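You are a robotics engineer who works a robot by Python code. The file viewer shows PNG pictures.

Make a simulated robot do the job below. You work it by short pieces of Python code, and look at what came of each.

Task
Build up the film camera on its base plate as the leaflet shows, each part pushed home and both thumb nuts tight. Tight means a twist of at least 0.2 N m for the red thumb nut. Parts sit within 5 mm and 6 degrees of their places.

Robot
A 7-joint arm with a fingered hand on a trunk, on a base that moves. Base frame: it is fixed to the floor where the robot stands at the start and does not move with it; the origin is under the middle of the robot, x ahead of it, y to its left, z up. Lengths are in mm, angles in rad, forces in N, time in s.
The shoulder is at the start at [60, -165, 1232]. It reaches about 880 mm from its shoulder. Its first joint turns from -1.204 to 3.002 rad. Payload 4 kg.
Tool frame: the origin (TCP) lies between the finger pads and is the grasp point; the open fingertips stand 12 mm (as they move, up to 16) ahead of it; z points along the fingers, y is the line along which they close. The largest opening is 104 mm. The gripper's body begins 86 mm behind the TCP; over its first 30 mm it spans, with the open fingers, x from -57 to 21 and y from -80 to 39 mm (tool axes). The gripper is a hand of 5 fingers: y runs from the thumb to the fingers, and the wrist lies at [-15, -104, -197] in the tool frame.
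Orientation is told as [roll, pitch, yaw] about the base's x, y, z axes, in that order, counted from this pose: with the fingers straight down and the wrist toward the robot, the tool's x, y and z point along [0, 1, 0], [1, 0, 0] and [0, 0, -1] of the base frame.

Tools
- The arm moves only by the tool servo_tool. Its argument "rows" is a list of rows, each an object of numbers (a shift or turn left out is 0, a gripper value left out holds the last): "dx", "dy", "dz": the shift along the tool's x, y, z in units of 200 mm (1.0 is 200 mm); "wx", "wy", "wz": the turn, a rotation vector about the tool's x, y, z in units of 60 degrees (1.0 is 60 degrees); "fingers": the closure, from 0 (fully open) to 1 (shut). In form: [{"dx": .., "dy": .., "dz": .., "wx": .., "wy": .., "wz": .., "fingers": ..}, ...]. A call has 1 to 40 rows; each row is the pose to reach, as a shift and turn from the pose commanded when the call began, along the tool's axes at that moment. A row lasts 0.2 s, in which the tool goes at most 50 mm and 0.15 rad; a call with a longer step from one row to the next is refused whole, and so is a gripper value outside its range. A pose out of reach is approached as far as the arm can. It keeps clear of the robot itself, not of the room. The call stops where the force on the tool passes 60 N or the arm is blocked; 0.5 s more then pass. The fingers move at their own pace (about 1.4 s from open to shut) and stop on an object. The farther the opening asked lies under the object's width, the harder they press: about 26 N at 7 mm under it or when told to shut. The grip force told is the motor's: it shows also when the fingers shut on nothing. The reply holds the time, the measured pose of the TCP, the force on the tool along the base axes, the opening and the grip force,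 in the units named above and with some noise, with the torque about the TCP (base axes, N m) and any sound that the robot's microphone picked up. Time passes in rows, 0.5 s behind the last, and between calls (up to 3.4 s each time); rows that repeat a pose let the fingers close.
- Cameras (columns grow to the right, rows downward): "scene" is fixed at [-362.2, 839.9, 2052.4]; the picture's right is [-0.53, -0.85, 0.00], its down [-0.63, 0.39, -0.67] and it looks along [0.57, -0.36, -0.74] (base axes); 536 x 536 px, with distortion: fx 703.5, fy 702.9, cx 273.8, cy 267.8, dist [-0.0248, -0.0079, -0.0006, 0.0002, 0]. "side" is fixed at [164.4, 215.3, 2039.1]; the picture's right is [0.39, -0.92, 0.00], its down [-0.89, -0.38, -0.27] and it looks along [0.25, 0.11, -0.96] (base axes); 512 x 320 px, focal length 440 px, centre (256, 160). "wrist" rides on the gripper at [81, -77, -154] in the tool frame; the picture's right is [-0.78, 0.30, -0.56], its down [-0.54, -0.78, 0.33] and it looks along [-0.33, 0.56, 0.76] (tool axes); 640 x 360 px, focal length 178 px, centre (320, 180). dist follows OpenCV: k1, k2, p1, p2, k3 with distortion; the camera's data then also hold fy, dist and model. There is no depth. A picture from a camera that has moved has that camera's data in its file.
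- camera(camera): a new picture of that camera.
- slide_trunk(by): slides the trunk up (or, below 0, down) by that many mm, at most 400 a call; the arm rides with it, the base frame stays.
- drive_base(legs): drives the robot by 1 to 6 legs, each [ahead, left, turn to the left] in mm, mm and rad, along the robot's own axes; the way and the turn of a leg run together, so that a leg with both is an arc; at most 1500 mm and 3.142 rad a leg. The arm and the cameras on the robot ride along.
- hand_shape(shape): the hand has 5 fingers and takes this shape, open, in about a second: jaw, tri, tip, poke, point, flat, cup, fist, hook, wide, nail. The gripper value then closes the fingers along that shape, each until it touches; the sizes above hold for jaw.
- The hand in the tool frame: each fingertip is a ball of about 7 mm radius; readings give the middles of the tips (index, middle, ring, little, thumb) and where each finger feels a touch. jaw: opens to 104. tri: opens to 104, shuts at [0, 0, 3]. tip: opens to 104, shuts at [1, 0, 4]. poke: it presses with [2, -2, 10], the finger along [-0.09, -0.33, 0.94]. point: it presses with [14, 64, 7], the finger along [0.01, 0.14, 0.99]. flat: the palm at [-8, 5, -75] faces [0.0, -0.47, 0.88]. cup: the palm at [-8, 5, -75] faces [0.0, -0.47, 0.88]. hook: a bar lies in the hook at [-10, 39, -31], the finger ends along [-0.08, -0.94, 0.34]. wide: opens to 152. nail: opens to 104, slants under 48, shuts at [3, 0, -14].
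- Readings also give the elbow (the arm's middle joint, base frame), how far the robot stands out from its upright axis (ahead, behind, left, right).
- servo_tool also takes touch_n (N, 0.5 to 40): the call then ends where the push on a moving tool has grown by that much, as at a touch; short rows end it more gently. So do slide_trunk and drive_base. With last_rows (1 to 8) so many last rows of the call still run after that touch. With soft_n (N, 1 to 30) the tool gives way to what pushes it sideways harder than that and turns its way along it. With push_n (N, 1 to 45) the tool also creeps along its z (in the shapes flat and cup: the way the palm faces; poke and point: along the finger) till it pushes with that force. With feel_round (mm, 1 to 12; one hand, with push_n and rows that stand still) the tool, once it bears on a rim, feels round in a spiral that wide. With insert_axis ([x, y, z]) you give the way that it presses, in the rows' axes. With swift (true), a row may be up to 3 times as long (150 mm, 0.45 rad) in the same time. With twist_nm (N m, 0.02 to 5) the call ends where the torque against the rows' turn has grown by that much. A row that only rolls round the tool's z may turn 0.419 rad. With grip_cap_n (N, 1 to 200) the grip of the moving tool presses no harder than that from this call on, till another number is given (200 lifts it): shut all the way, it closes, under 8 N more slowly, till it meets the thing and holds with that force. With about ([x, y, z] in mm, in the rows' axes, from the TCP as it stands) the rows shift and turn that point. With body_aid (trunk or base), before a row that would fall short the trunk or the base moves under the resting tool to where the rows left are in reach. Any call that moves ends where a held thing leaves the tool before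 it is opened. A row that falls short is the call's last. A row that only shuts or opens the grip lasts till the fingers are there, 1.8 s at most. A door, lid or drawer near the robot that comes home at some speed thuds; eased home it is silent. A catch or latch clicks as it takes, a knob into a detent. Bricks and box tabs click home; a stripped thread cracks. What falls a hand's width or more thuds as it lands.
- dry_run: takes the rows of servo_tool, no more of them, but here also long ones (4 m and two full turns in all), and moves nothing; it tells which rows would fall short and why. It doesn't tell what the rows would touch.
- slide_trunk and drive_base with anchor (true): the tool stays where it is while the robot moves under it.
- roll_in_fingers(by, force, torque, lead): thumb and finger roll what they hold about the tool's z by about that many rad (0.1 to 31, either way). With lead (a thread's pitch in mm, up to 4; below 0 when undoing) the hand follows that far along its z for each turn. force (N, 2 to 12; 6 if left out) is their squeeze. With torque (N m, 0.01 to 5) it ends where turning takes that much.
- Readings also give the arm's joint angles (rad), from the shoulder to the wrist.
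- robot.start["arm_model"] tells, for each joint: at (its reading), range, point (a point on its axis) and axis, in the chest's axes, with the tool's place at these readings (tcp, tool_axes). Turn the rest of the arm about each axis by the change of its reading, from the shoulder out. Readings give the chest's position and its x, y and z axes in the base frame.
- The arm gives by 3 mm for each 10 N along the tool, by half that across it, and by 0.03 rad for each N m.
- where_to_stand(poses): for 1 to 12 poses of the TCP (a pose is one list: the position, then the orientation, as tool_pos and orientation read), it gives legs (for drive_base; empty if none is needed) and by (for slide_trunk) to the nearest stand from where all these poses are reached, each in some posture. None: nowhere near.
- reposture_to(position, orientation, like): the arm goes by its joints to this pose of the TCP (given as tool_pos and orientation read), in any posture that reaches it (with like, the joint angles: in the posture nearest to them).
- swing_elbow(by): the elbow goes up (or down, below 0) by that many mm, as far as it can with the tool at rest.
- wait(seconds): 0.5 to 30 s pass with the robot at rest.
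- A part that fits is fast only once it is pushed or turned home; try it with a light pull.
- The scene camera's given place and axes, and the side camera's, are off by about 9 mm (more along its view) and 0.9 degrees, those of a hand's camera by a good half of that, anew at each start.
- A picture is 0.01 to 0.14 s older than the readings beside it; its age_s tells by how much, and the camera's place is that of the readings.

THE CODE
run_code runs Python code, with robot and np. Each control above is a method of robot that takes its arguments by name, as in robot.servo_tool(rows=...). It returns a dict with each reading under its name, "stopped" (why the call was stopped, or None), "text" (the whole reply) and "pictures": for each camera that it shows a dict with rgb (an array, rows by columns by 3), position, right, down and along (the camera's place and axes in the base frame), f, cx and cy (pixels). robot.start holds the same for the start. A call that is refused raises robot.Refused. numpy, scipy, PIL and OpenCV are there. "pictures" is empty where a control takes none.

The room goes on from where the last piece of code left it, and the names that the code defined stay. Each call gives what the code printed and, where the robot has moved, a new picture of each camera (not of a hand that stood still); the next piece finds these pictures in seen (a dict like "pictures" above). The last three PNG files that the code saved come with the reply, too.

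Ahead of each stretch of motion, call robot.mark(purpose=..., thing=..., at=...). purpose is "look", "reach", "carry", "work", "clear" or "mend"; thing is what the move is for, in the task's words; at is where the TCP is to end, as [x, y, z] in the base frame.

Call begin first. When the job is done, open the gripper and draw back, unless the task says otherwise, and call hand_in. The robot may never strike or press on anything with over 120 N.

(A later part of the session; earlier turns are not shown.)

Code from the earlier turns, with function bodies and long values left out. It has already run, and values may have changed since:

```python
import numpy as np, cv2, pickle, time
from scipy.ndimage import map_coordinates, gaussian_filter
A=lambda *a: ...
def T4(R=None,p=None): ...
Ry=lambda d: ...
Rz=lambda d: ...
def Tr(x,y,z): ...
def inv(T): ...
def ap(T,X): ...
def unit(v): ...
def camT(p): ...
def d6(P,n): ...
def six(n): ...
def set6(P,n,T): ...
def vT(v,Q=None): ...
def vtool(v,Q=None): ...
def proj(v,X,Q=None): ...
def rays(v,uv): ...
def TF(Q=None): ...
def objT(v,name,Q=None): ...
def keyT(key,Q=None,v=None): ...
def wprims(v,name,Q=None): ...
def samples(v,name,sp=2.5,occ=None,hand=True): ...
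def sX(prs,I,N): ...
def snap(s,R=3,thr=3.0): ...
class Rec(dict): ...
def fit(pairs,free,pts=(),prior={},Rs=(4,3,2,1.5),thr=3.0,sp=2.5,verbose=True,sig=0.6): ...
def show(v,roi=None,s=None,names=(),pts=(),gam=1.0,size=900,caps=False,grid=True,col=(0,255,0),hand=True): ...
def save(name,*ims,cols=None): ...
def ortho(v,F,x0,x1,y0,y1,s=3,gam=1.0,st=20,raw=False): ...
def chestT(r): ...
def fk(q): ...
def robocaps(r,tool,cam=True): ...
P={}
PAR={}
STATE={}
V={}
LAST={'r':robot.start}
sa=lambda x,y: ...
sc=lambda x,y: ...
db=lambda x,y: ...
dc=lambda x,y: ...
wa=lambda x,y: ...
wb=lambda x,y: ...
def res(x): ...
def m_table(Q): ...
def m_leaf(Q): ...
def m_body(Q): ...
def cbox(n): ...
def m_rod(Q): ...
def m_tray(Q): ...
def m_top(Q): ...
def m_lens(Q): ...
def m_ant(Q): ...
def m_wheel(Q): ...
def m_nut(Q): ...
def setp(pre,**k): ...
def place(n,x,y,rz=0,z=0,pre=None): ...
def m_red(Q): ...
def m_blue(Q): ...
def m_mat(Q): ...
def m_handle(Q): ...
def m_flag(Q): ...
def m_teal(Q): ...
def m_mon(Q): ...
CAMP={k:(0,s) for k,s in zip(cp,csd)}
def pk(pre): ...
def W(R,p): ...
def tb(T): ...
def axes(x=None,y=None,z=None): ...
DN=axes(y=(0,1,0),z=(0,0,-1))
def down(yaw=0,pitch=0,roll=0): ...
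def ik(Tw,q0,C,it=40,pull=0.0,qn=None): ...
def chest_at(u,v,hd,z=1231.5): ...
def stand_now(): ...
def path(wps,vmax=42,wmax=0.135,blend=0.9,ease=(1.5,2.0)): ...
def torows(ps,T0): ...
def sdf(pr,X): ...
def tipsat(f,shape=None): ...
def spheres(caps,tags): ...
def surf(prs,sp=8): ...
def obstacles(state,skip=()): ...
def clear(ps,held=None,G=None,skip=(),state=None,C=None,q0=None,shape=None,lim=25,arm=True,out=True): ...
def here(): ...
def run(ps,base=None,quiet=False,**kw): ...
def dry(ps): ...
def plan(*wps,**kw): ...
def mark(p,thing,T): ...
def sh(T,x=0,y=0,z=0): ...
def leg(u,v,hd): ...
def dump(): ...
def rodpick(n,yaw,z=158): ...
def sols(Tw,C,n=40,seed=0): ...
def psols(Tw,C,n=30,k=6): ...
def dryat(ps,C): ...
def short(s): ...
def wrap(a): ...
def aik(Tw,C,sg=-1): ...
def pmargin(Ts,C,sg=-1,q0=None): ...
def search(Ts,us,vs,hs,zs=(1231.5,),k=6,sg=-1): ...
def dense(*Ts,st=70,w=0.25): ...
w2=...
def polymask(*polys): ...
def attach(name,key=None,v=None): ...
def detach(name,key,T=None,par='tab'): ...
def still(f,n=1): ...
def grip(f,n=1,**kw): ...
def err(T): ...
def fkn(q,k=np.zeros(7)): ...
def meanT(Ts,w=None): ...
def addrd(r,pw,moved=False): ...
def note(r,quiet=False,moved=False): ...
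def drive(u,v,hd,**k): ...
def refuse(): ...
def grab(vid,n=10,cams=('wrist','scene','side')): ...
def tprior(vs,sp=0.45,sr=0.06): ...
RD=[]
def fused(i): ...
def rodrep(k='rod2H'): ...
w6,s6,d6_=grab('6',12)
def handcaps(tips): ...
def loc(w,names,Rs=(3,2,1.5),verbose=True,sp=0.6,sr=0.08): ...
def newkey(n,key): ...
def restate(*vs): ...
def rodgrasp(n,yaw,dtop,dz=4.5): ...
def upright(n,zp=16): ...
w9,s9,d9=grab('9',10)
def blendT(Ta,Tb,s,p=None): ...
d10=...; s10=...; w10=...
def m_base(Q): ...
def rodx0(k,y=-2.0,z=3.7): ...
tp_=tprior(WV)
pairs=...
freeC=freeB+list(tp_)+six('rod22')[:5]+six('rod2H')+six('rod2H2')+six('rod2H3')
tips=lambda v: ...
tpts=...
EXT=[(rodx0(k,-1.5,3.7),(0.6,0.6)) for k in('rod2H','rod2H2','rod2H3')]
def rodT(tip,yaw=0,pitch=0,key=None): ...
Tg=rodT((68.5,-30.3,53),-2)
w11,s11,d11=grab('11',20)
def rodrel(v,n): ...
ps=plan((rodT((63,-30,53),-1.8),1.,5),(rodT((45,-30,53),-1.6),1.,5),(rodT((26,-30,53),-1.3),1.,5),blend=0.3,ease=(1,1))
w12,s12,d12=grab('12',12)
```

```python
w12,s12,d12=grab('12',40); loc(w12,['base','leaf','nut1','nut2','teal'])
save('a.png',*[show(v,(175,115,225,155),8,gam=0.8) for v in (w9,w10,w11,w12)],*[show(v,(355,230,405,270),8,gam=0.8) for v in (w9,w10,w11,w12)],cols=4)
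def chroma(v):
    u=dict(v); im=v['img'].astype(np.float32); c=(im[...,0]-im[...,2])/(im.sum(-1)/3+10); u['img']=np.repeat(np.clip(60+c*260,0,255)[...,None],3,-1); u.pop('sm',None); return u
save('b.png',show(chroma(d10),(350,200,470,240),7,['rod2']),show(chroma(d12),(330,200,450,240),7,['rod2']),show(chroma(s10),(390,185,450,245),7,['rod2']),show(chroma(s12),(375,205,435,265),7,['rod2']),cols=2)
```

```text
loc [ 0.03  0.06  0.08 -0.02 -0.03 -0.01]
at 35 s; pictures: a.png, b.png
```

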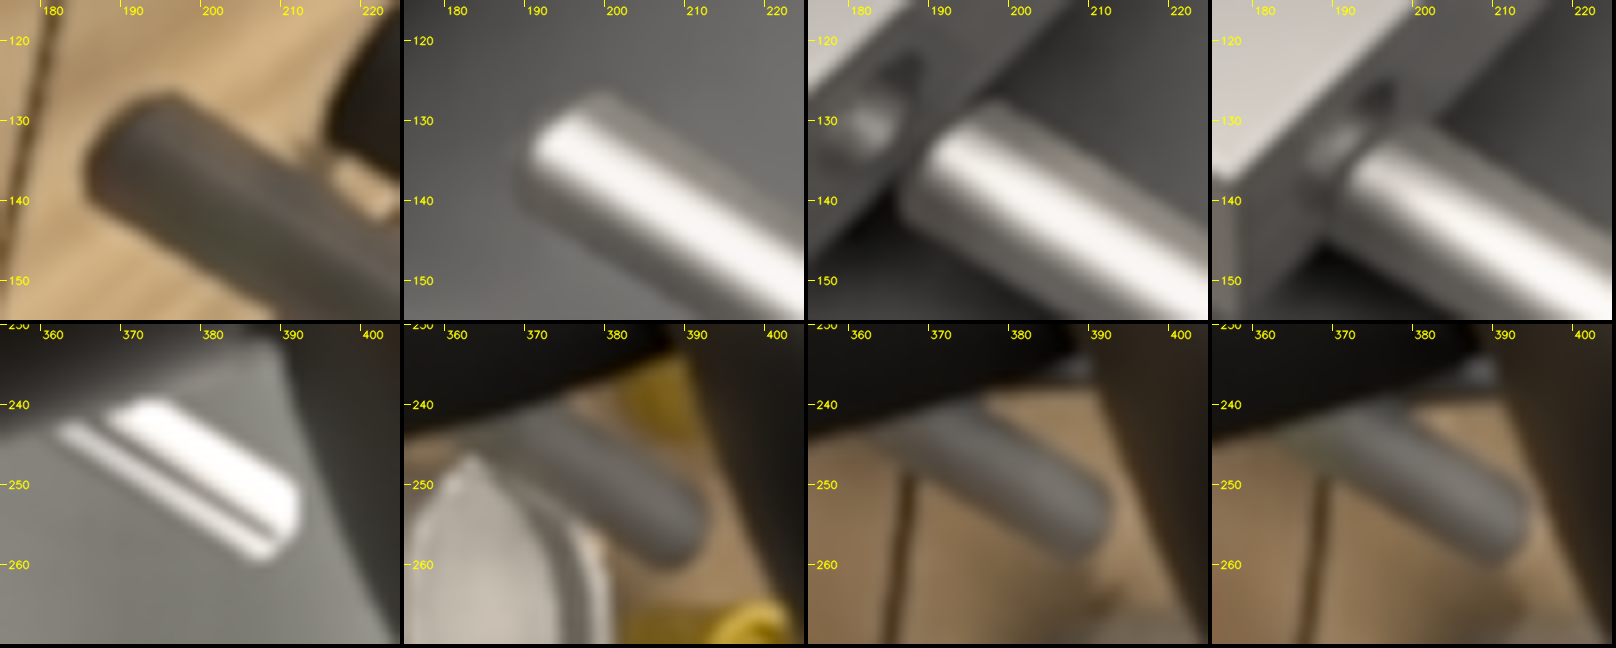

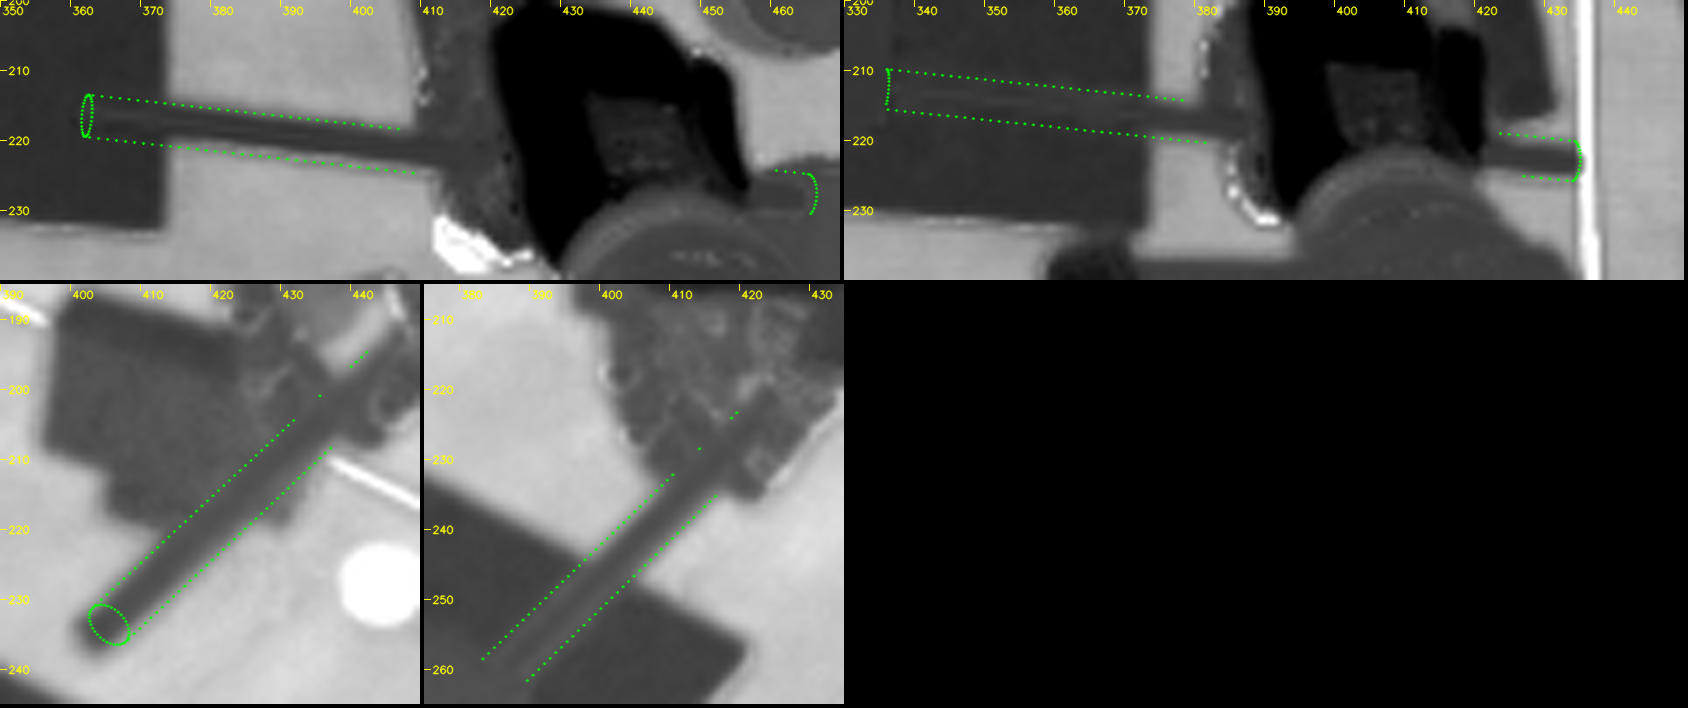

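```python
def chroma(v,g=4.):
    u=dict(v); im=v['img'].astype(np.float32); c=(im[...,0]-im[...,2]); u['img']=np.repeat(np.clip(60+c*g/2,0,255)[...,None],3,-1); u.pop('sm',None); return u
def clipd(v,hi=125):
    u=dict(v); u['img']=np.minimum(v['img'].astype(np.float32),hi)*2; u.pop('sm',None); return u
def tipz(k,z):
    return lambda Q: ap(d6(Q,k),[[-P['rod.l'],0,0]])[:,2]-z
P['rod.l']=250
for k,vs3 in (('rod2H2',(w9,s9,d9)),('rod2H3',(w10,s10,d10))):
    fit([(clipd(vs3[0]),['rod2']),(chroma(vs3[1]),['rod2']),(chroma(vs3[2]),['rod2'])],six(k)+(['rod.l'] if k=='rod2H2' else []),Rs=(3,2,1.5),verbose=('rod.l',),thr=5,extra=[(rodx0(k,-1,3.7),(0.5,0.5))],sp=1.5); rodrep(k)
newkey('rod2','rod2H5'); restate(w12,s12,d12); set6(P,'rod2H5',Tr(-3,0,0)@d6(P,'rod2H2'))
fit([(clipd(w12),['rod2']),(chroma(s12),['rod2']),(chroma(d12),['rod2'])],six('rod2H5'),Rs=(3,2,1.5),verbose=False,thr=5,extra=[(rodx0('rod2H5',-1,3.7),(0.5,0.5))],sp=1.5); rodrep('rod2H5'); rodrel(w12,'rod2')
fit([(clipd(w12),['rod2']),(chroma(s12),['rod2']),(chroma(d12),['rod2'])],six('rod2H5'),Rs=(2,1.5),verbose=False,thr=5,extra=[(rodx0('rod2H5',-1,3.7),(0.5,0.5)),(tipz('rod2H5',3.0),0.5)],sp=1.5); rodrep('rod2H5'); rodrel(w12,'rod2')
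save('a.png',show(clipd(w12),(170,110,250,175),8,['rod2','base']),show(clipd(w12),(290,190,405,270),6,['rod2']))
```

```text
n 316 med|e| 0.20 rod.l=248.06(0.38)
top [-117.59   -1.04    3.53] dir [ 1. -0.  0.] at x=0 [ 0.   -1.14  3.63] tip [130.47  -1.25   3.75]
n 243 med|e| 0.19 
top [-119.29   -1.74    4.29] dir [ 1.    0.01 -0.  ] at x=0 [ 0.   -0.74  4.24] tip [128.77   0.35   4.17]
top [-122.33    0.23    4.42] dir [ 1.   -0.01 -0.01] at x=0 [ 0.   -1.22  3.68] tip [125.72  -2.71   2.91]
tip [ 63.78 -30.41  50.06] end [311.64 -38.11  56.52]
top [-122.26    0.21    4.37] dir [ 1.   -0.01 -0.01] at x=0 [ 0.   -1.23  3.69] tip [125.78  -2.7    2.98]
tip [ 63.72 -30.4   49.99] end [311.58 -38.13  56.57]
at 35 s; pictures: a.png
```

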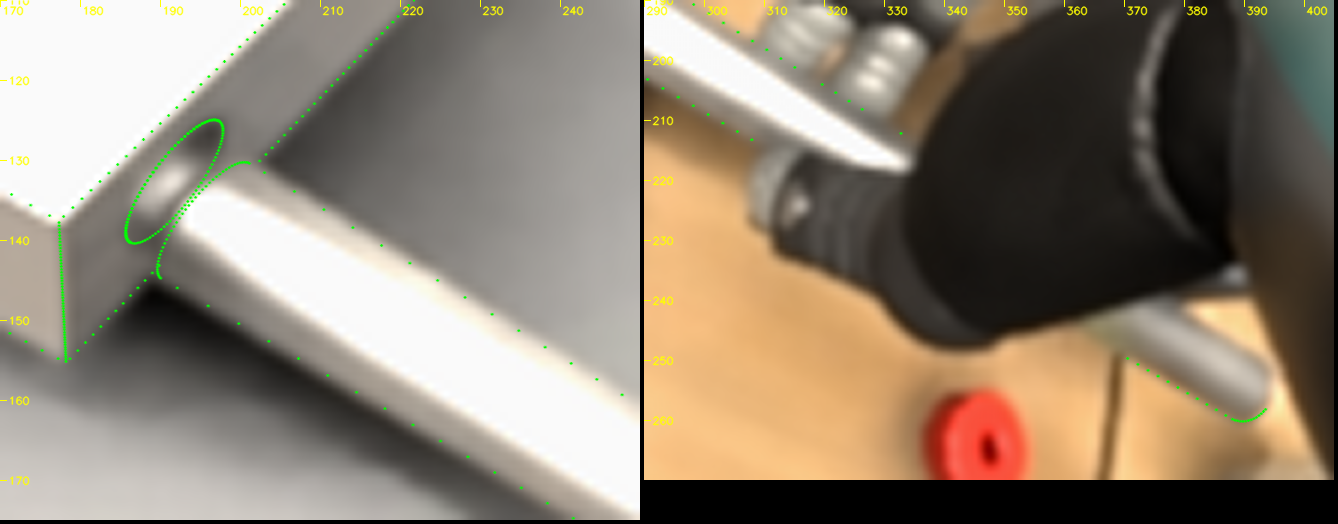

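```python
def rodfit(vs3,n,key,tz=None):
    newkey(n,key); restate(*vs3)
    fit([(clipd(vs3[0]),[n]),(chroma(vs3[1]),[n]),(chroma(vs3[2]),[n])],six(key),Rs=(3,2,1.5),verbose=False,thr=5,extra=[(rodx0(key,-1,3.7),(0.6,0.5))]+([(tipz(key,tz),1.0)] if tz else []),sp=1.5); rodrep(key); rodrel(vs3[0],n)
LAST['T']=vtool(w12)
r=run(plan((rodT((63,-30,53),-1.7),1.),vmax=3,wmax=0.012))
vs3=grab('13',24); loc(vs3[0],['base','leaf','nut1','nut2','teal']); rodfit(vs3,'rod2','rod2H6',3)
save('a.png',show(clipd(vs3[0]),(170,110,250,175),8,['rod2','base']))
```

```text
t 35.6 stop:None | tcp [190.7 -35.9  57. ] F [-0.6 -0.6 -1.1] M [-0.01 -0.02 -0.02] open 9.5 grip 11.9 {'touch': [[7.3, 5.4, 4.8], [-9.2, 5.6, 2.5], None, None, [-0.6, -8.7, 3.2]]}
loc [-0.24  0.37  1.01 -0.06 -0.1  -0.04]
top [-121.67   -1.9     3.91] dir [ 1.    0.01 -0.  ] at x=0 [ 0.   -1.2   3.55] tip [126.39  -0.48   3.17]
tip [ 63.76 -27.48  51.43] end [311.52 -39.59  53.38]
at 36 s; pictures: scene, wrist, side, a.png
```

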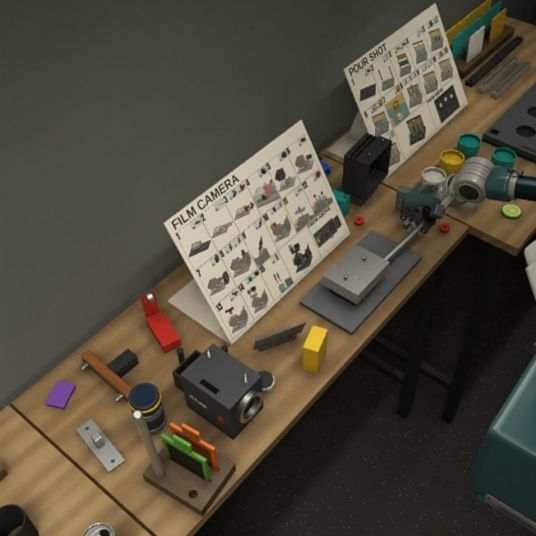

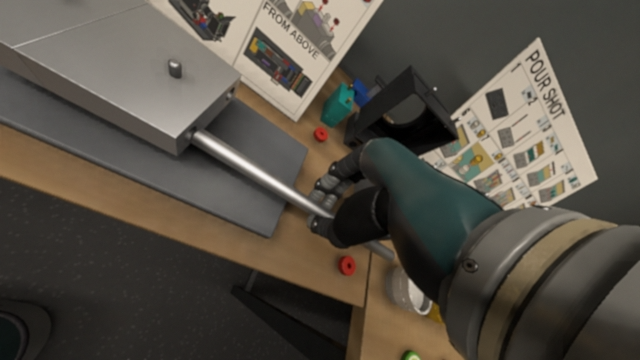

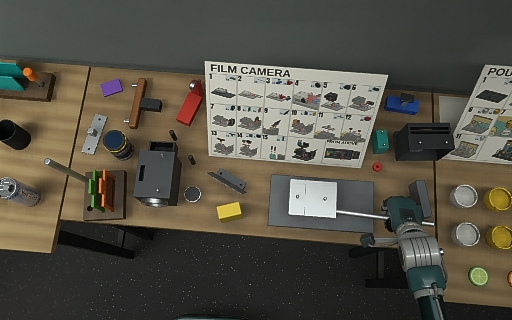

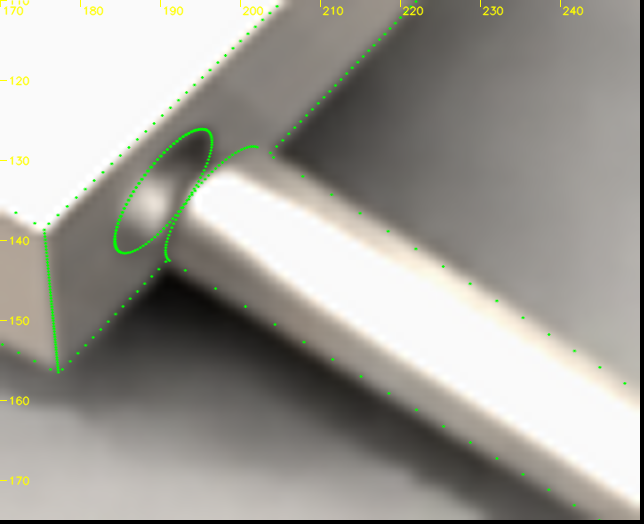

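```python
LAST['T']=vtool(vs3[0])
Tg=rodT((62.3,-30,53),-2.3); r=run([(blendT(here(),Tg,s),1.) for s in(0.2,0.5,0.8,1,1)])
vs3=grab('14',24); loc(vs3[0],['base','leaf','nut1','nut2','teal']); err(Tg); rodfit(vs3,'rod2','rod2H7',3)
save('a.png',show(clipd(vs3[0]),(170,110,250,175),8,['rod2','base']),show(vs3[0],(170,110,250,175),8))
```

```text
t 36.7 stop:None | tcp [190.9 -37.2  57.7] F [ 1.6  0.6 -0.1] M [-0.01 -0.02 -0.02] open 9.3 grip 12.4 {'touch': [[8.1, 6.0, 4.1], [-8.4, 6.0, 2.9], None, None, [-0.5, -9.2, 2.8]]}
loc [ 0.28  0.16  0.84 -0.05 -0.07 -0.04]
err tool axes [-1.08 -0.04 -0.28] [0.04 0.32 0.03]
top [-121.78   -4.13    3.57] dir [ 1.    0.02 -0.  ] at x=0 [ 0.   -1.31  3.44] tip [126.21   1.61   3.3 ]
tip [ 63.62 -27.93  53.85] end [311.26 -42.33  52.95]
at 37 s; pictures: scene, wrist, side, a.png
```

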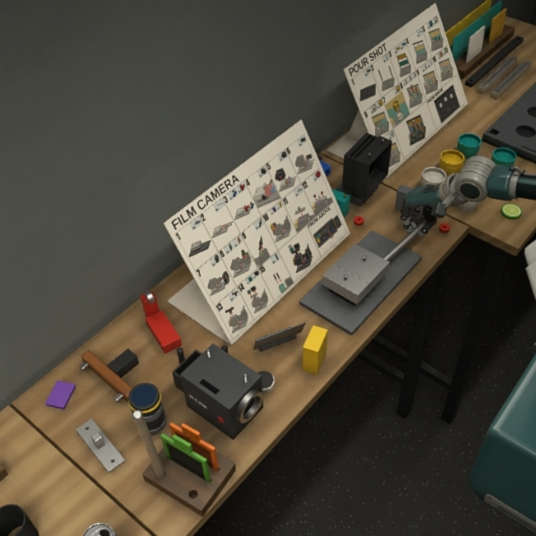

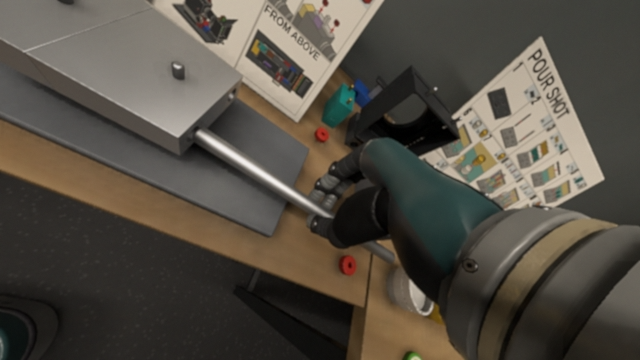

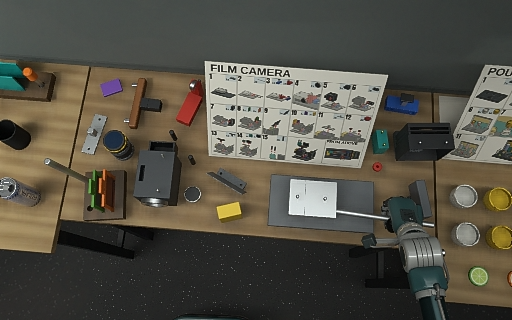

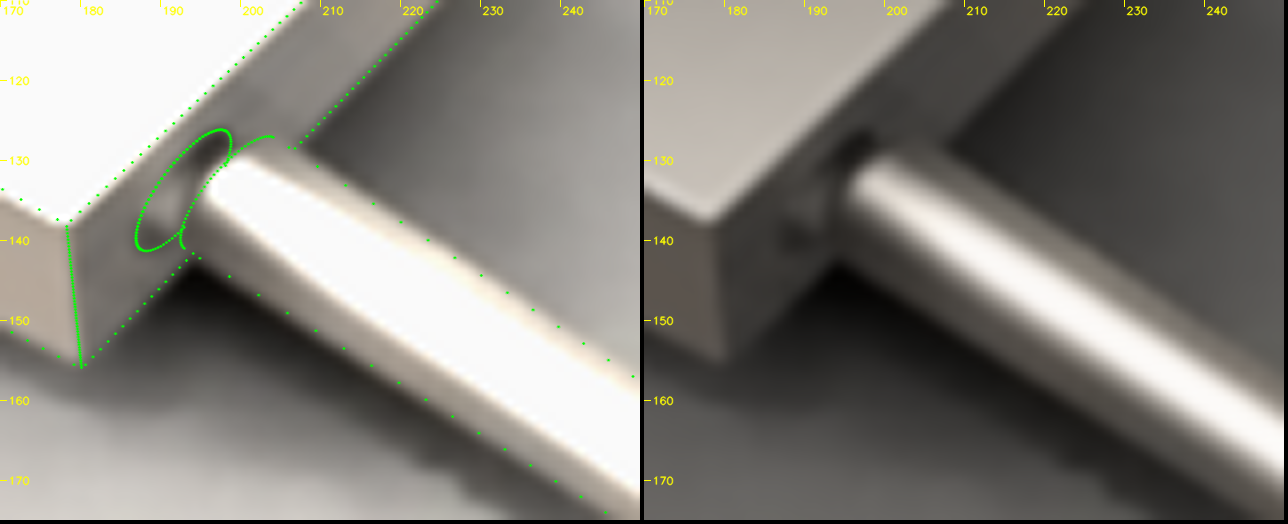

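```python
for i in range(2):
    r=note(robot.wait(seconds=1.0)); print(r['fingertips'])
    vs3=grab('15%d'%i,16); loc(vs3[0],['base','leaf','nut1','nut2','teal']); rodfit(vs3,'rod2','rod2H8%d'%i,3)
print([ (b['t'],b['F']) for b in RD[-9:]])
save('a.png',show(vs3[1],(370,235,410,275),12,['base']),show(vs3[2],(325,200,355,225),14,['base']),show(vs3[0],(180,115,220,155),12,gam=0.6))
```

```text
t 37.7 stop:None | tcp [191.  -37.1  57.7] F [2.9 0.4 0. ] M [0.   0.01 0.01] open 9.3 grip 11.9 {'mean force': [0.79, -2.07, -0.52], 'touch': [[7.7, 6.1, 3.9], [-8.4, 6.1, 2.6], None, None, [-1.3, -8.2, 2.5]]}
[[8.4, 11.0, 3.8], [-9.1, 11.5, 4.2], [-25.3, -5.5, -65.6], [-37.0, -5.4, -70.6], [-0.3, -13.8, 2.7]]
loc [ 0.43  0.23  0.81 -0.05 -0.09 -0.11]
top [-121.78   -4.05    3.18] dir [1.   0.02 0.  ] at x=0 [ 0.   -1.32  3.32] tip [126.22   1.51   3.46]
tip [ 63.55 -27.86  53.86] end [311.2  -42.17  53.27]
t 38.7 stop:None | tcp [191.2 -37.1  57.7] F [ 2.9 -0.7 -0.1] M [-0.02 -0.    0.02] open 9.3 grip 11.9 {'mean force': [0.77, -2.49, -0.25], 'touch': [[8.1, 5.9, 4.1], [-8.6, 6.3, 3.0], None, None, [0.7, -8.5, 2.6]]}
[[8.4, 11.0, 3.8], [-9.1, 11.5, 4.2], [-25.3, -5.5, -65.6], [-37.0, -5.4, -70.6], [0.2, -13.5, 3.0]]
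loc [ 0.46  0.17  0.82 -0.05 -0.1  -0.11]
top [-121.74   -4.15    3.3 ] dir [1.   0.02 0.  ] at x=0 [ 0.   -1.34  3.38] tip [126.26   1.58   3.46]
tip [ 63.63 -27.84  53.83] end [311.27 -42.3   53.14]
[(22.8, [-0.7, 0.2, 0.0]), (24.9, [-0.2, 0.4, -0.6]), (31.1, [-0.6, -0.1, 1.0]), (33.3, [0.0, 0.3, -0.9]), (34.5, [0.3, 0.2, -0.5]), (35.6, [-0.8, 0.4, -1.1]), (36.7, [1.1, -1.3, -0.1]), (37.7, [1.3, -2.6, 0.0]), (38.7, [0.3, -3.0, -0.1])]
at 39 s; pictures: scene, wrist, side, a.png
```

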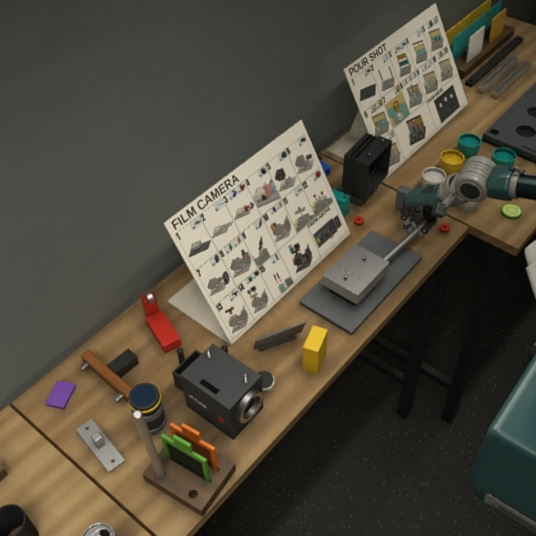

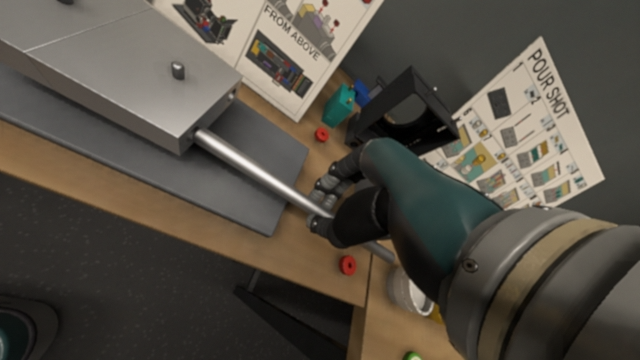

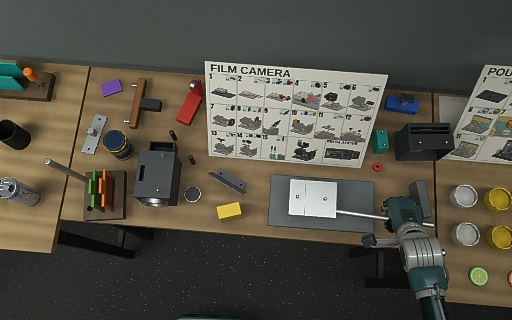

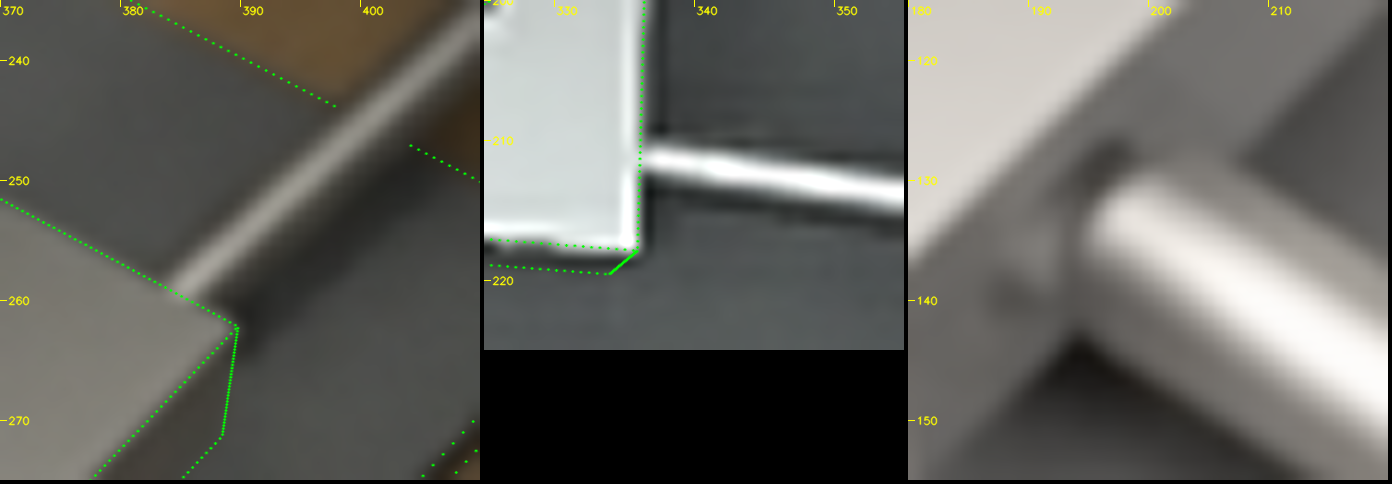

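```python
LAST['T']=vtool(vs3[0])
Tg=sh(here(),x=2.8,y=-0.4,z=-0.5); r=run([(blendT(here(),Tg,s),None) for s in(0.4,0.8,1)])
vs3=grab('16',24); loc(vs3[0],['base','leaf','nut1','nut2','teal']); err(Tg); rodfit(vs3,'rod2','rod2H9',3.4)
save('a.png',show(clipd(vs3[0]),(170,110,230,165),10,['rod2','base']),show(vs3[0],(170,110,230,165),10,gam=0.6))
```

```text
t 39.4 stop:None | tcp [191.7 -37.7  57.4] F [ 0.5 -1.  -1. ] M [-0.02 -0.02  0.02] open 9.3 grip 12.2 {'touch': [[7.7, 6.4, 3.9], [-8.3, 5.8, 2.2], None, None, [1.5, -9.3, 2.4]]}
loc [ 0.35 -0.14  0.86  0.02 -0.09 -0.06]
err tool axes [ 2.16 -0.5  -0.15] [-0.01  0.14 -0.07]
top [-121.57   -4.19    3.19] dir [1.   0.04 0.  ] at x=0 [0.   0.14 3.21] tip [126.34   4.65   3.23]
tip [ 64.26 -25.75  54.03] end [311.72 -43.02  52.62]
at 39 s; pictures: scene, wrist, side, a.png
```

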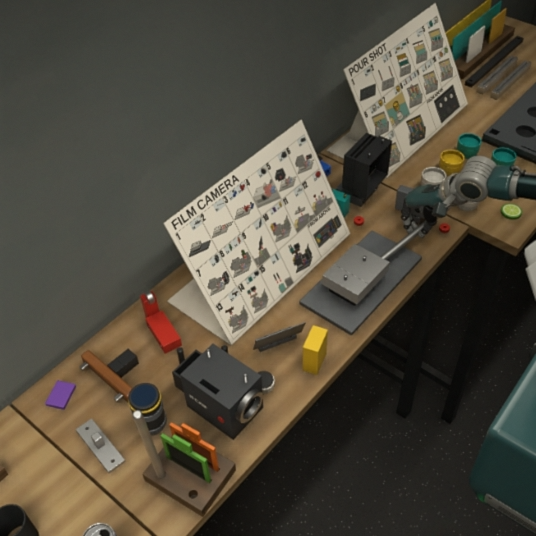

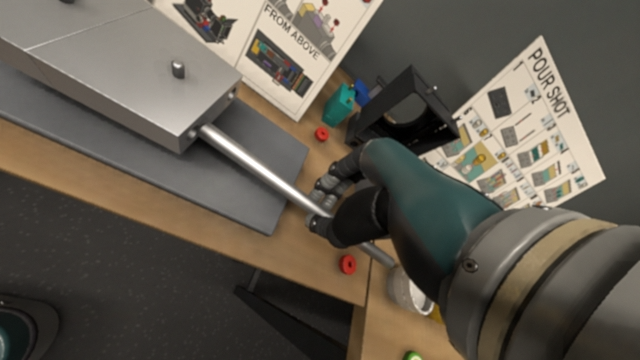

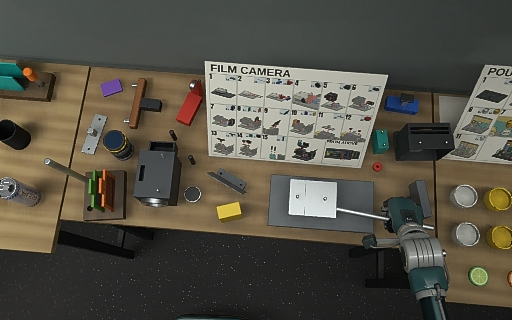

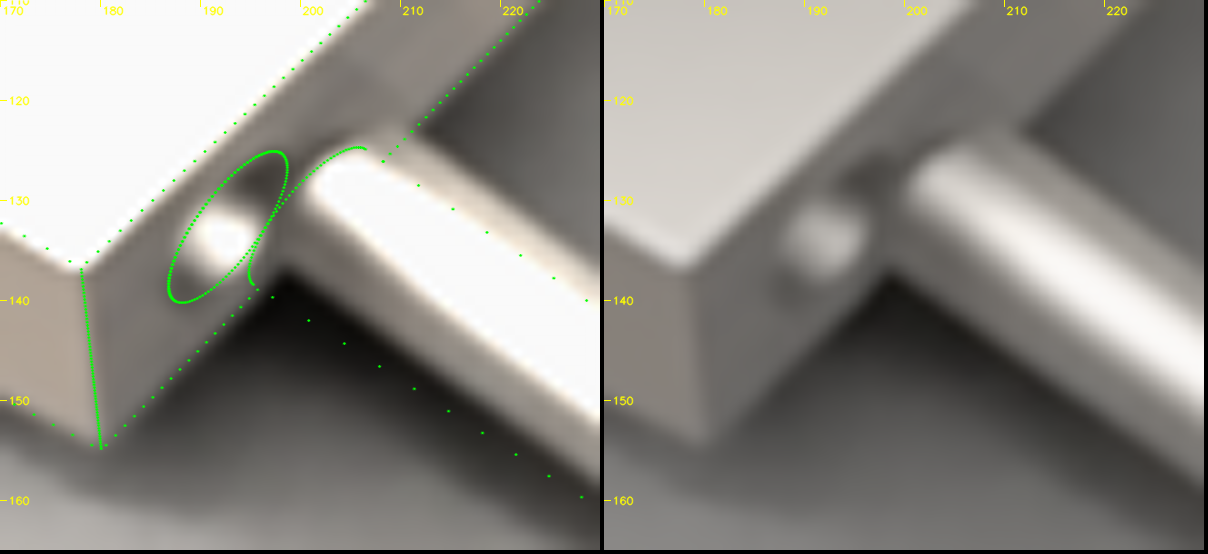

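```python
def rodfit(vs3,n,key,tz=None,tip=None):
    if STATE[n]!=key: newkey(n,key)
    restate(*vs3); ex=[(rodx0(key,-1.2,3.5),(0.4,0.4))]+([(tipz(key,tz),1.0)] if tz else [])
    # coarse search over the soft swing, then edges
    G0=d6(P,key); best=None
    for a in np.arange(-4,4.1,0.5):
        set6(P,key,T4(Rz(a))@G0); s=snap(samples(clipd(vs3[0]),n,3),1.0,5); sc=(np.minimum(s['g'],12)*(s['w']>0)).sum()
        if best is None or sc>best[0]: best=(sc,a)
    set6(P,key,T4(Rz(best[1]))@G0)
    fit([(clipd(vs3[0]),[n]),(chroma(vs3[1]),[n]),(chroma(vs3[2]),[n])],six(key),Rs=(2,1.5,1.5),verbose=False,thr=5,extra=ex,sp=1.5); rodrep(key); rodrel(vs3[0],n)
set6(P,'rod2H9',T4(Rz(2.4))@d6(P,'rod2H81'))
rodfit(vs3,'rod2','rod2H9',3.4); im1=show(clipd(vs3[0]),(170,110,230,165),8,['rod2','base'])
LAST['T']=vtool(vs3[0])
Tg=rodT((66.5,-30,53),-2.0); T0=here(); r=run([(sh(T0,x=1.5),None)]+[(blendT(sh(T0,x=2),Tg,s),None) for s in(0.1,0.3,0.5,0.7,0.9,1)])
vs3=grab('17',24); loc(vs3[0],['base','leaf','nut1','nut2','teal']); err(Tg); rodfit(vs3,'rod2','rod2H10',3.4)
save('a.png',im1,show(clipd(vs3[0]),(170,110,230,165),8,['rod2','base']))
```

```text
top [-121.25  -10.5     3.48] dir [1.   0.08 0.  ] at x=0 [ 0.   -1.23  3.51] tip [126.09   8.4    3.53]
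tip [ 64.63 -22.01  53.72] end [311.18 -49.31  52.34]
t 41.1 stop:None | tcp [196.2 -36.1  58.4] F [-0.3 -0.3 -1.1] M [-0.01  0.   -0.01] open 9.0 grip 11.5 {'touch': [[8.6, 7.5, 3.9], [-7.4, 4.6, 3.1], None, None, [-0.1, -8.9, 3.2]]}
loc [ 1.19 -0.19  1.74  0.03 -0.08 -0.06]
err tool axes [-1.18 -0.09 -0.19] [-0.2  -0.12 -0.06]
top [-121.25  -11.71    2.85] dir [1.   0.08 0.  ] at x=0 [ 0.   -1.5   3.39] tip [125.94   9.11   3.95]
tip [ 67.81 -29.44  52.54] end [315.66 -39.78  54.04]
at 41 s; pictures: scene, wrist, side, a.png
```

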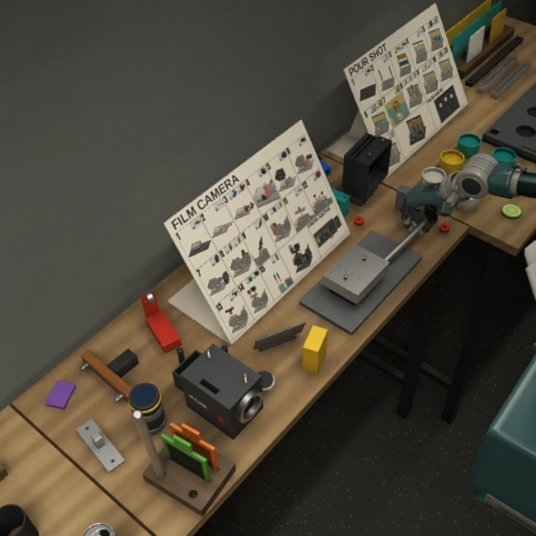

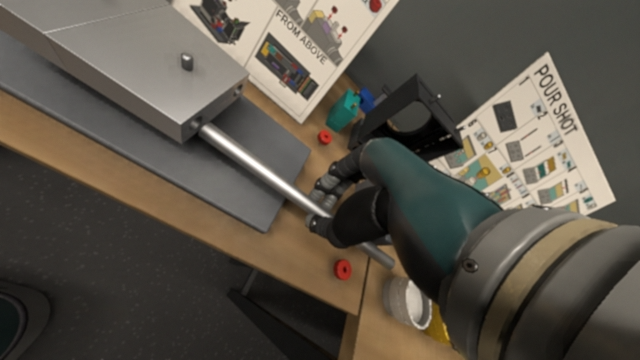

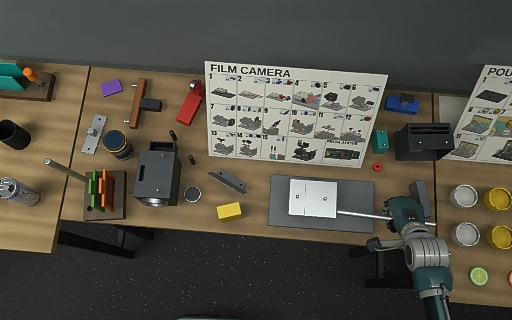

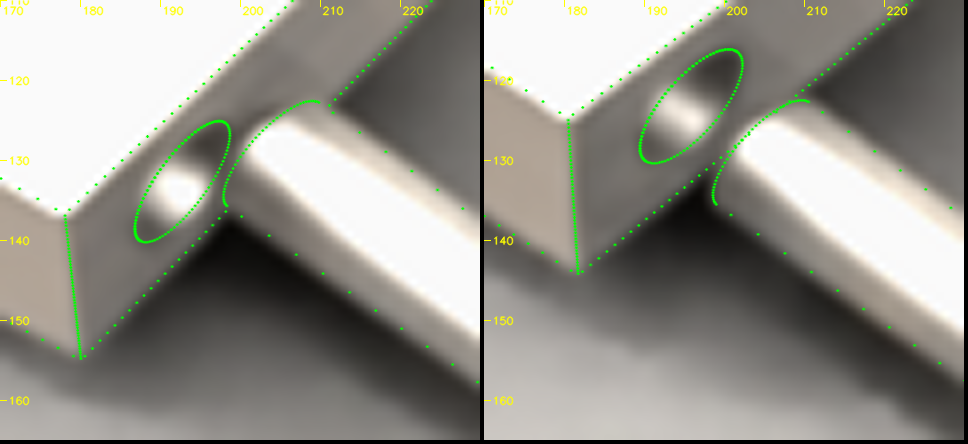

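```python
LAST['T']=vtool(vs3[0])
ps=[(rodT((x,-30,53),-2.2),None) for x in(66.8,65,63,61,58.5,56,53)]+[(rodT((x,-30,53),y),None) for x,y in((49,-2),(45,-1.8),(40,-1.6),(35,-1.5),(30,-1.4),(25,-1.3))]
r=run(ps,touch_n=3)
vs3=grab('18',24); loc(vs3[0],['base','leaf','nut1','nut2','teal']); rodfit(vs3,'rod2','rod2H11',3.4)
save('a.png',show(clipd(vs3[0]),(170,100,280,185),6,['rod2','base']),show(vs3[2],(320,180,440,240),5,['rod2','base','mon'],gam=0.8))
```

```text
t 42.7 stop:stopped in row 5: the force on the tool changed by as much as was asked; the commanded pose now lies on the row's line, as far along as the tool got | tcp [191.5 -37.3  57.6] F [ 1.2 -1.  -0.8] M [ 0.01  0.04 -0.03] open 8.9 grip 11.6 {'touch': [[8.1, 7.4, 3.5], [-8.6, 5.2, 3.0], None, None, [-0.6, -8.8, 3.3]], 'stopped in row 5': "the force on the tool changed by as much as was asked; the commanded pose now lies on the row's line, as far along as the tool got"}
loc [ 0.38  0.35  1.3  -0.   -0.08 -0.  ]
top [-122.01  -10.77    2.77] dir [1.   0.07 0.01] at x=0 [ 0.   -1.61  3.43] tip [125.35   7.79   4.11]
tip [ 64.54 -31.4   52.88] end [312.47 -39.5   52.9 ]
at 43 s; pictures: scene, wrist, side, a.png
```

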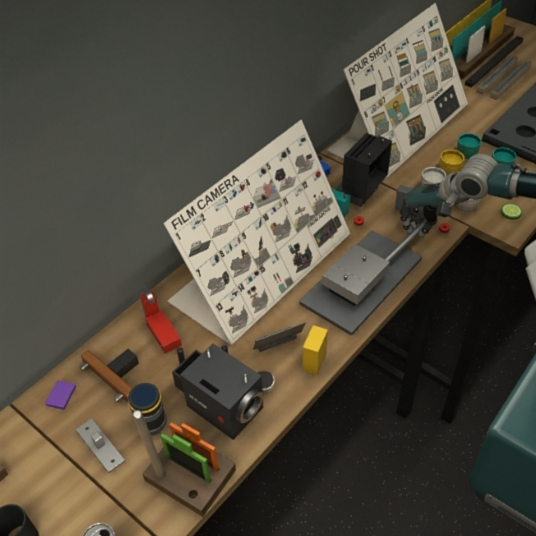

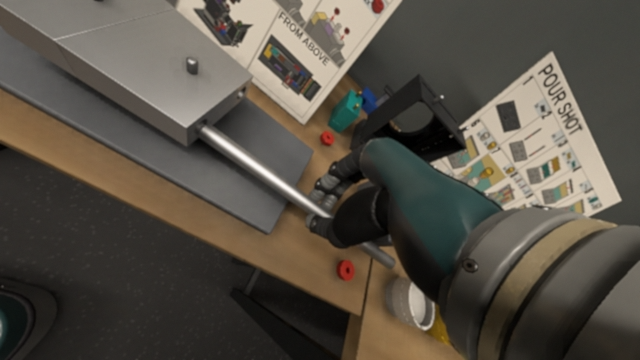

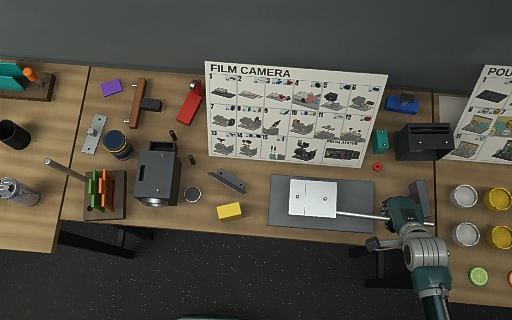

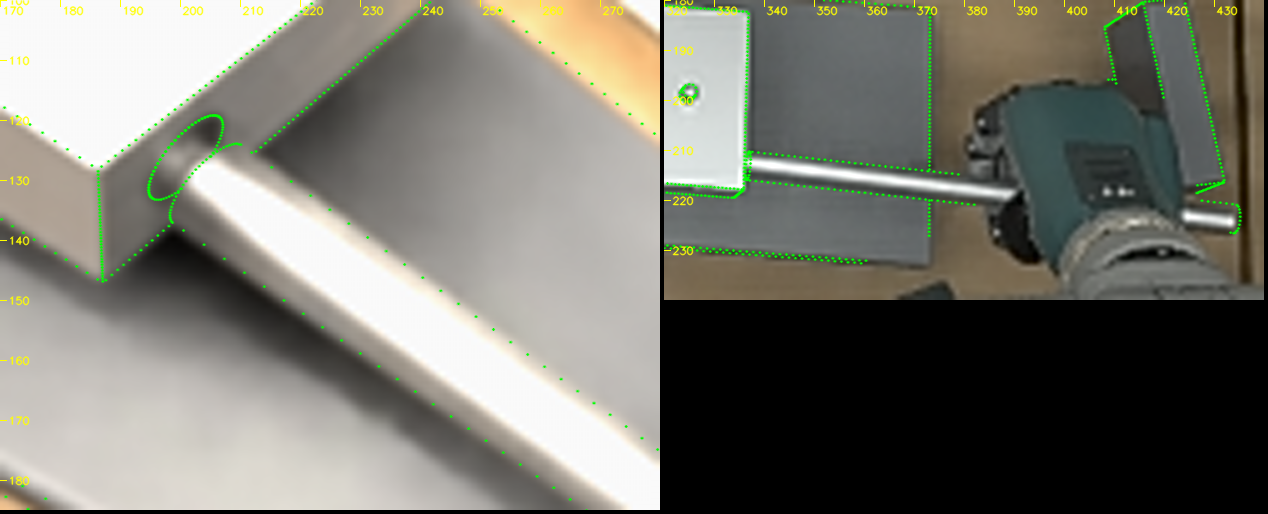

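```python
w18,s18,d18=vs3
def hl(v,n,ss,thr=0.5):
    T=objT(v,n); out=[]; g=v['img'].astype(np.float32).mean(-1)
    for s in ss:
        X=ap(T,[-s,0,0]); o=vT(v)[:3,3]; e=unit(np.cross(T[:3,0],X-o)); e*=np.sign(e@TF()[:3,1]); ts=np.arange(-9,9.1,.25); pr=0
        for a in np.arange(-8,8.1,1):
            uv=proj(v,X+a*T[:3,0]+ts[:,None]*e); pr=pr+map_coordinates(g,[uv[:,1]-.5,uv[:,0]-.5],order=1)
        w=np.maximum(pr-(pr.max()*.7),0); out.append((w@ts)/w.sum())
    return np.array(out)
ss=[235,220,200,180,160,145,25,12]
for v in (d18,s18,w18): print(v['cam'],hl(v,'rod2',ss))
print('d10',hl(d10,'rod2',ss))
B=objT(STATE,'base')
def gain(v,lo,hi):
    u=dict(v); u['img']=np.clip((v['img'].astype(np.float32)-lo)*255/(hi-lo),0,255); u.pop('sm',None); return u
save('a.png',ortho(gain(w18,0,130),B@Tr(0,0,11),-20,200,-80,40,5,st=10),ortho(gain(w10,30,130),B@Tr(0,0,11),-20,200,-80,40,5,st=10),cols=1)
save('b.png',show(gain(w18,20,130),(185,110,225,148),14),show(gain(V['wr17'],20,130),(180,108,220,146),14))
```

```text
side [ 1.55  1.31  1.05  0.78  0.55  0.26 -1.45 -1.48]
scene [ 1.12  1.22  1.22  1.22  1.13  1.11 -5.19 -2.02]
wrist [0.83 0.91 1.   1.04 1.03 0.99 1.38 3.01]
d10 [ 0.72  0.6   0.42  0.24  0.06 -0.06 -7.87 -1.22]
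at 43 s; pictures: a.png, b.png
```

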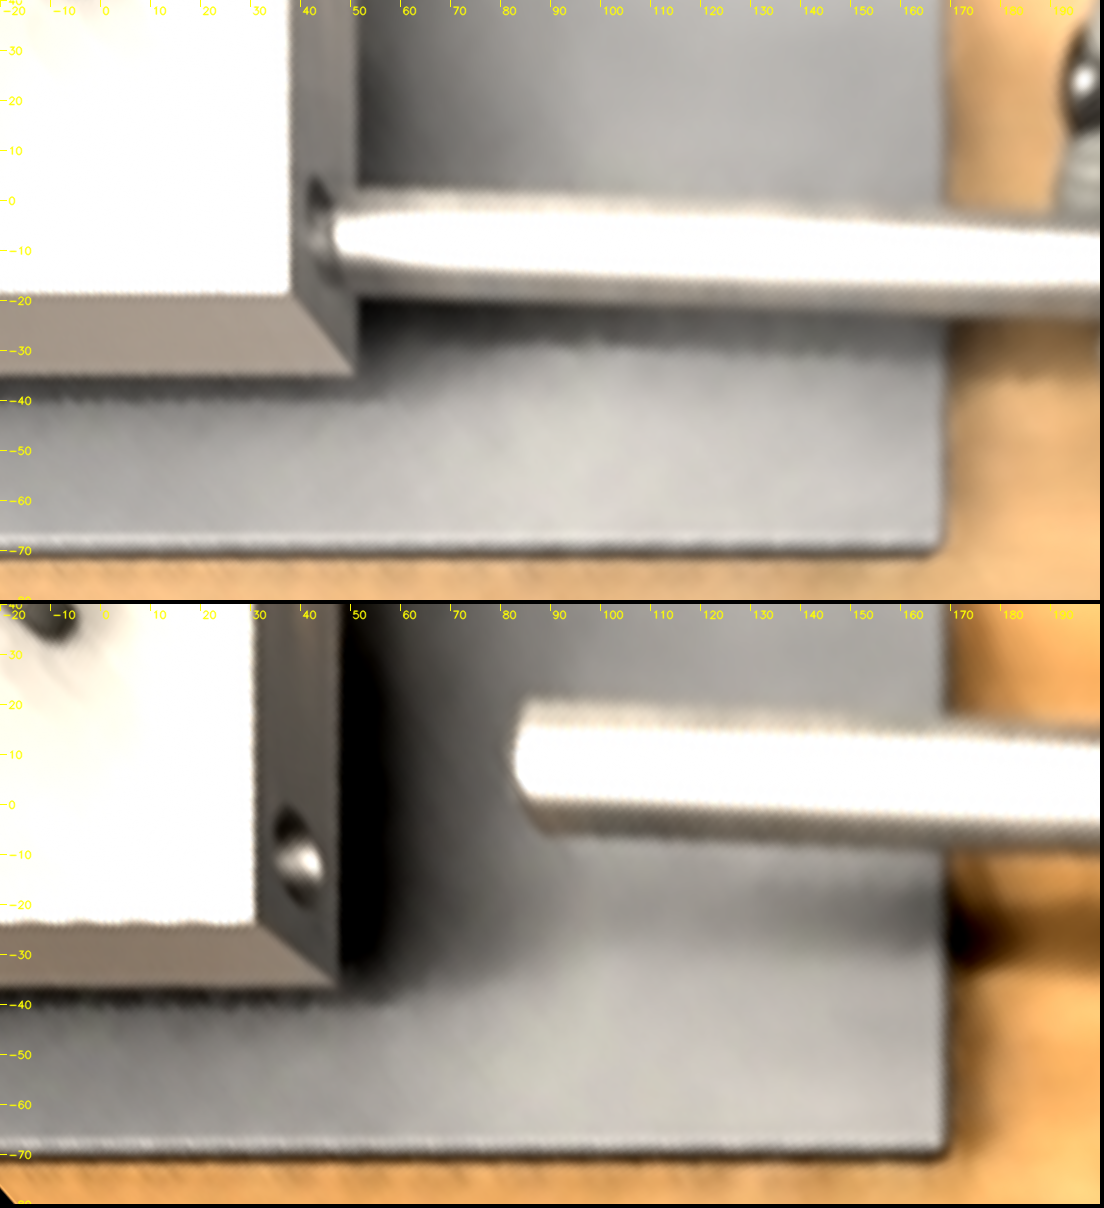

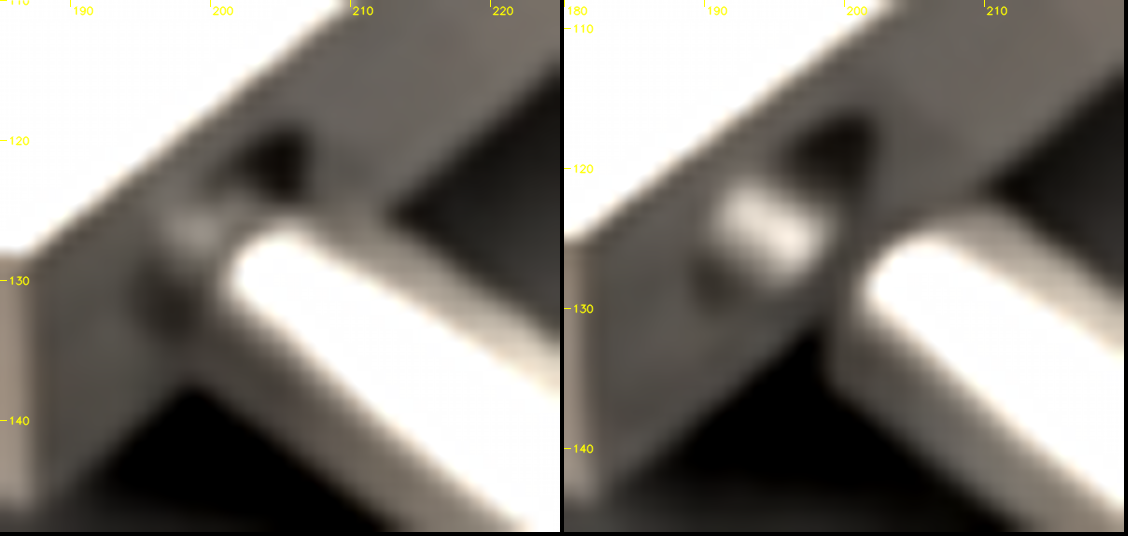

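```python
def hlpts(v,n,ss):
    T=objT(v,n); h=hl(v,n,ss); o=vT(v)[:3,3]; out=[]
    for s,a in zip(ss,h):
        X=ap(T,[-s,0,0]); e=unit(np.cross(T[:3,0],X-o)); e*=np.sign(e@TF()[:3,1]); out.append(rays(v,proj(v,X+a*e))[1])
    return o,np.array(out)
def rodfit(vs3,n,key,ss=(235,220,200,180,160,147,20,10)):
    if STATE[n]!=key: newkey(n,key)
    restate(*vs3); G0=d6(P,key); best=None; w,s_,d_=vs3
    for a in np.arange(-4,4.1,0.5):
        set6(P,key,T4(Rz(a))@G0); s=snap(samples(clipd(w),n,3),1.0,5); sc=(np.minimum(s['g'],12)*(s['w']>0)).sum()
        if best is None or sc>best[0]: best=(sc,a)
    set6(P,key,T4(Rz(best[1]))@G0); o,ds=hlpts(d_,n,ss)
    def hres(Q):
        T=objT(d_,n,Q); m=np.cross(ds,T[:3,0]); m/=np.linalg.norm(m,axis=1)[:,None]; r=m@(T[:3,3]-o); hres.b=r.mean(); return r-r.mean()
    wm=clipd(w); wm['mask']=w['mask'].copy(); wm['mask'][:,385:]=True
    fit([(wm,[n])],six(key),Rs=(2,1.5,1.5),verbose=False,thr=5,extra=[(rodx0(key,-1.2,3.5),(0.5,0.5)),(hres,0.08)],sp=1.5); rodrep(key); rodrel(w,n); print('hl res',hres(P),'bias %.2f'%hres.b)
rodfit(vs3,'rod2','rod2H11')
LAST['T']=vtool(w18)
Tg=rodT((66,-30,53),-2.1); T0=here(); r=run([(sh(T0,x=2),None)]+[(blendT(sh(T0,x=3),Tg,s),None) for s in(0.1,0.35,0.65,0.9,1)])
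vs3=grab('19',24); loc(vs3[0],['base','leaf','nut1','nut2','teal']); err(Tg); rodfit(vs3,'rod2','rod2H12')
save('a.png',show(clipd(vs3[0]),(175,105,235,160),9,['rod2','base']),show(gain(vs3[0],20,130),(175,105,235,160),9))
```

```text
top [-119.94  -13.1    -1.75] dir [0.99 0.1  0.04] at x=0 [ 0.   -1.57  3.54] tip [126.74  10.62   9.13]
tip [ 63.   -28.64  47.86] end [310.53 -41.91  57.44]
hl res [ 0.03 -0.02 -0.    0.01  0.05 -0.06 -0.01  0.01] bias -0.03
t 44.2 stop:None | tcp [194.7 -37.   57.2] F [-0.4 -0.5 -1.1] M [ 0.   -0.02 -0.01] open 9.0 grip 12.3 {'touch': [[9.0, 6.2, 3.7], [-8.2, 4.5, 3.6], None, None, [-0.4, -8.8, 3.0]]}
loc [ 1.22  0.29  1.06 -0.05 -0.12 -0.09]
err tool axes [ 1.02 -0.57  0.43] [ 0.15 -0.02 -0.14]
top [-122.11  -11.84    0.85] dir [1.   0.08 0.02] at x=0 [ 0.   -1.7   3.57] tip [125.04   8.68   6.36]
tip [ 66.92 -32.81  55.22] end [314.88 -38.02  50.  ]
hl res [ 0.05  0.07 -0.03 -0.06 -0.03 -0.03  0.15 -0.11] bias -0.03
at 44 s; pictures: scene, wrist, side, a.png
```

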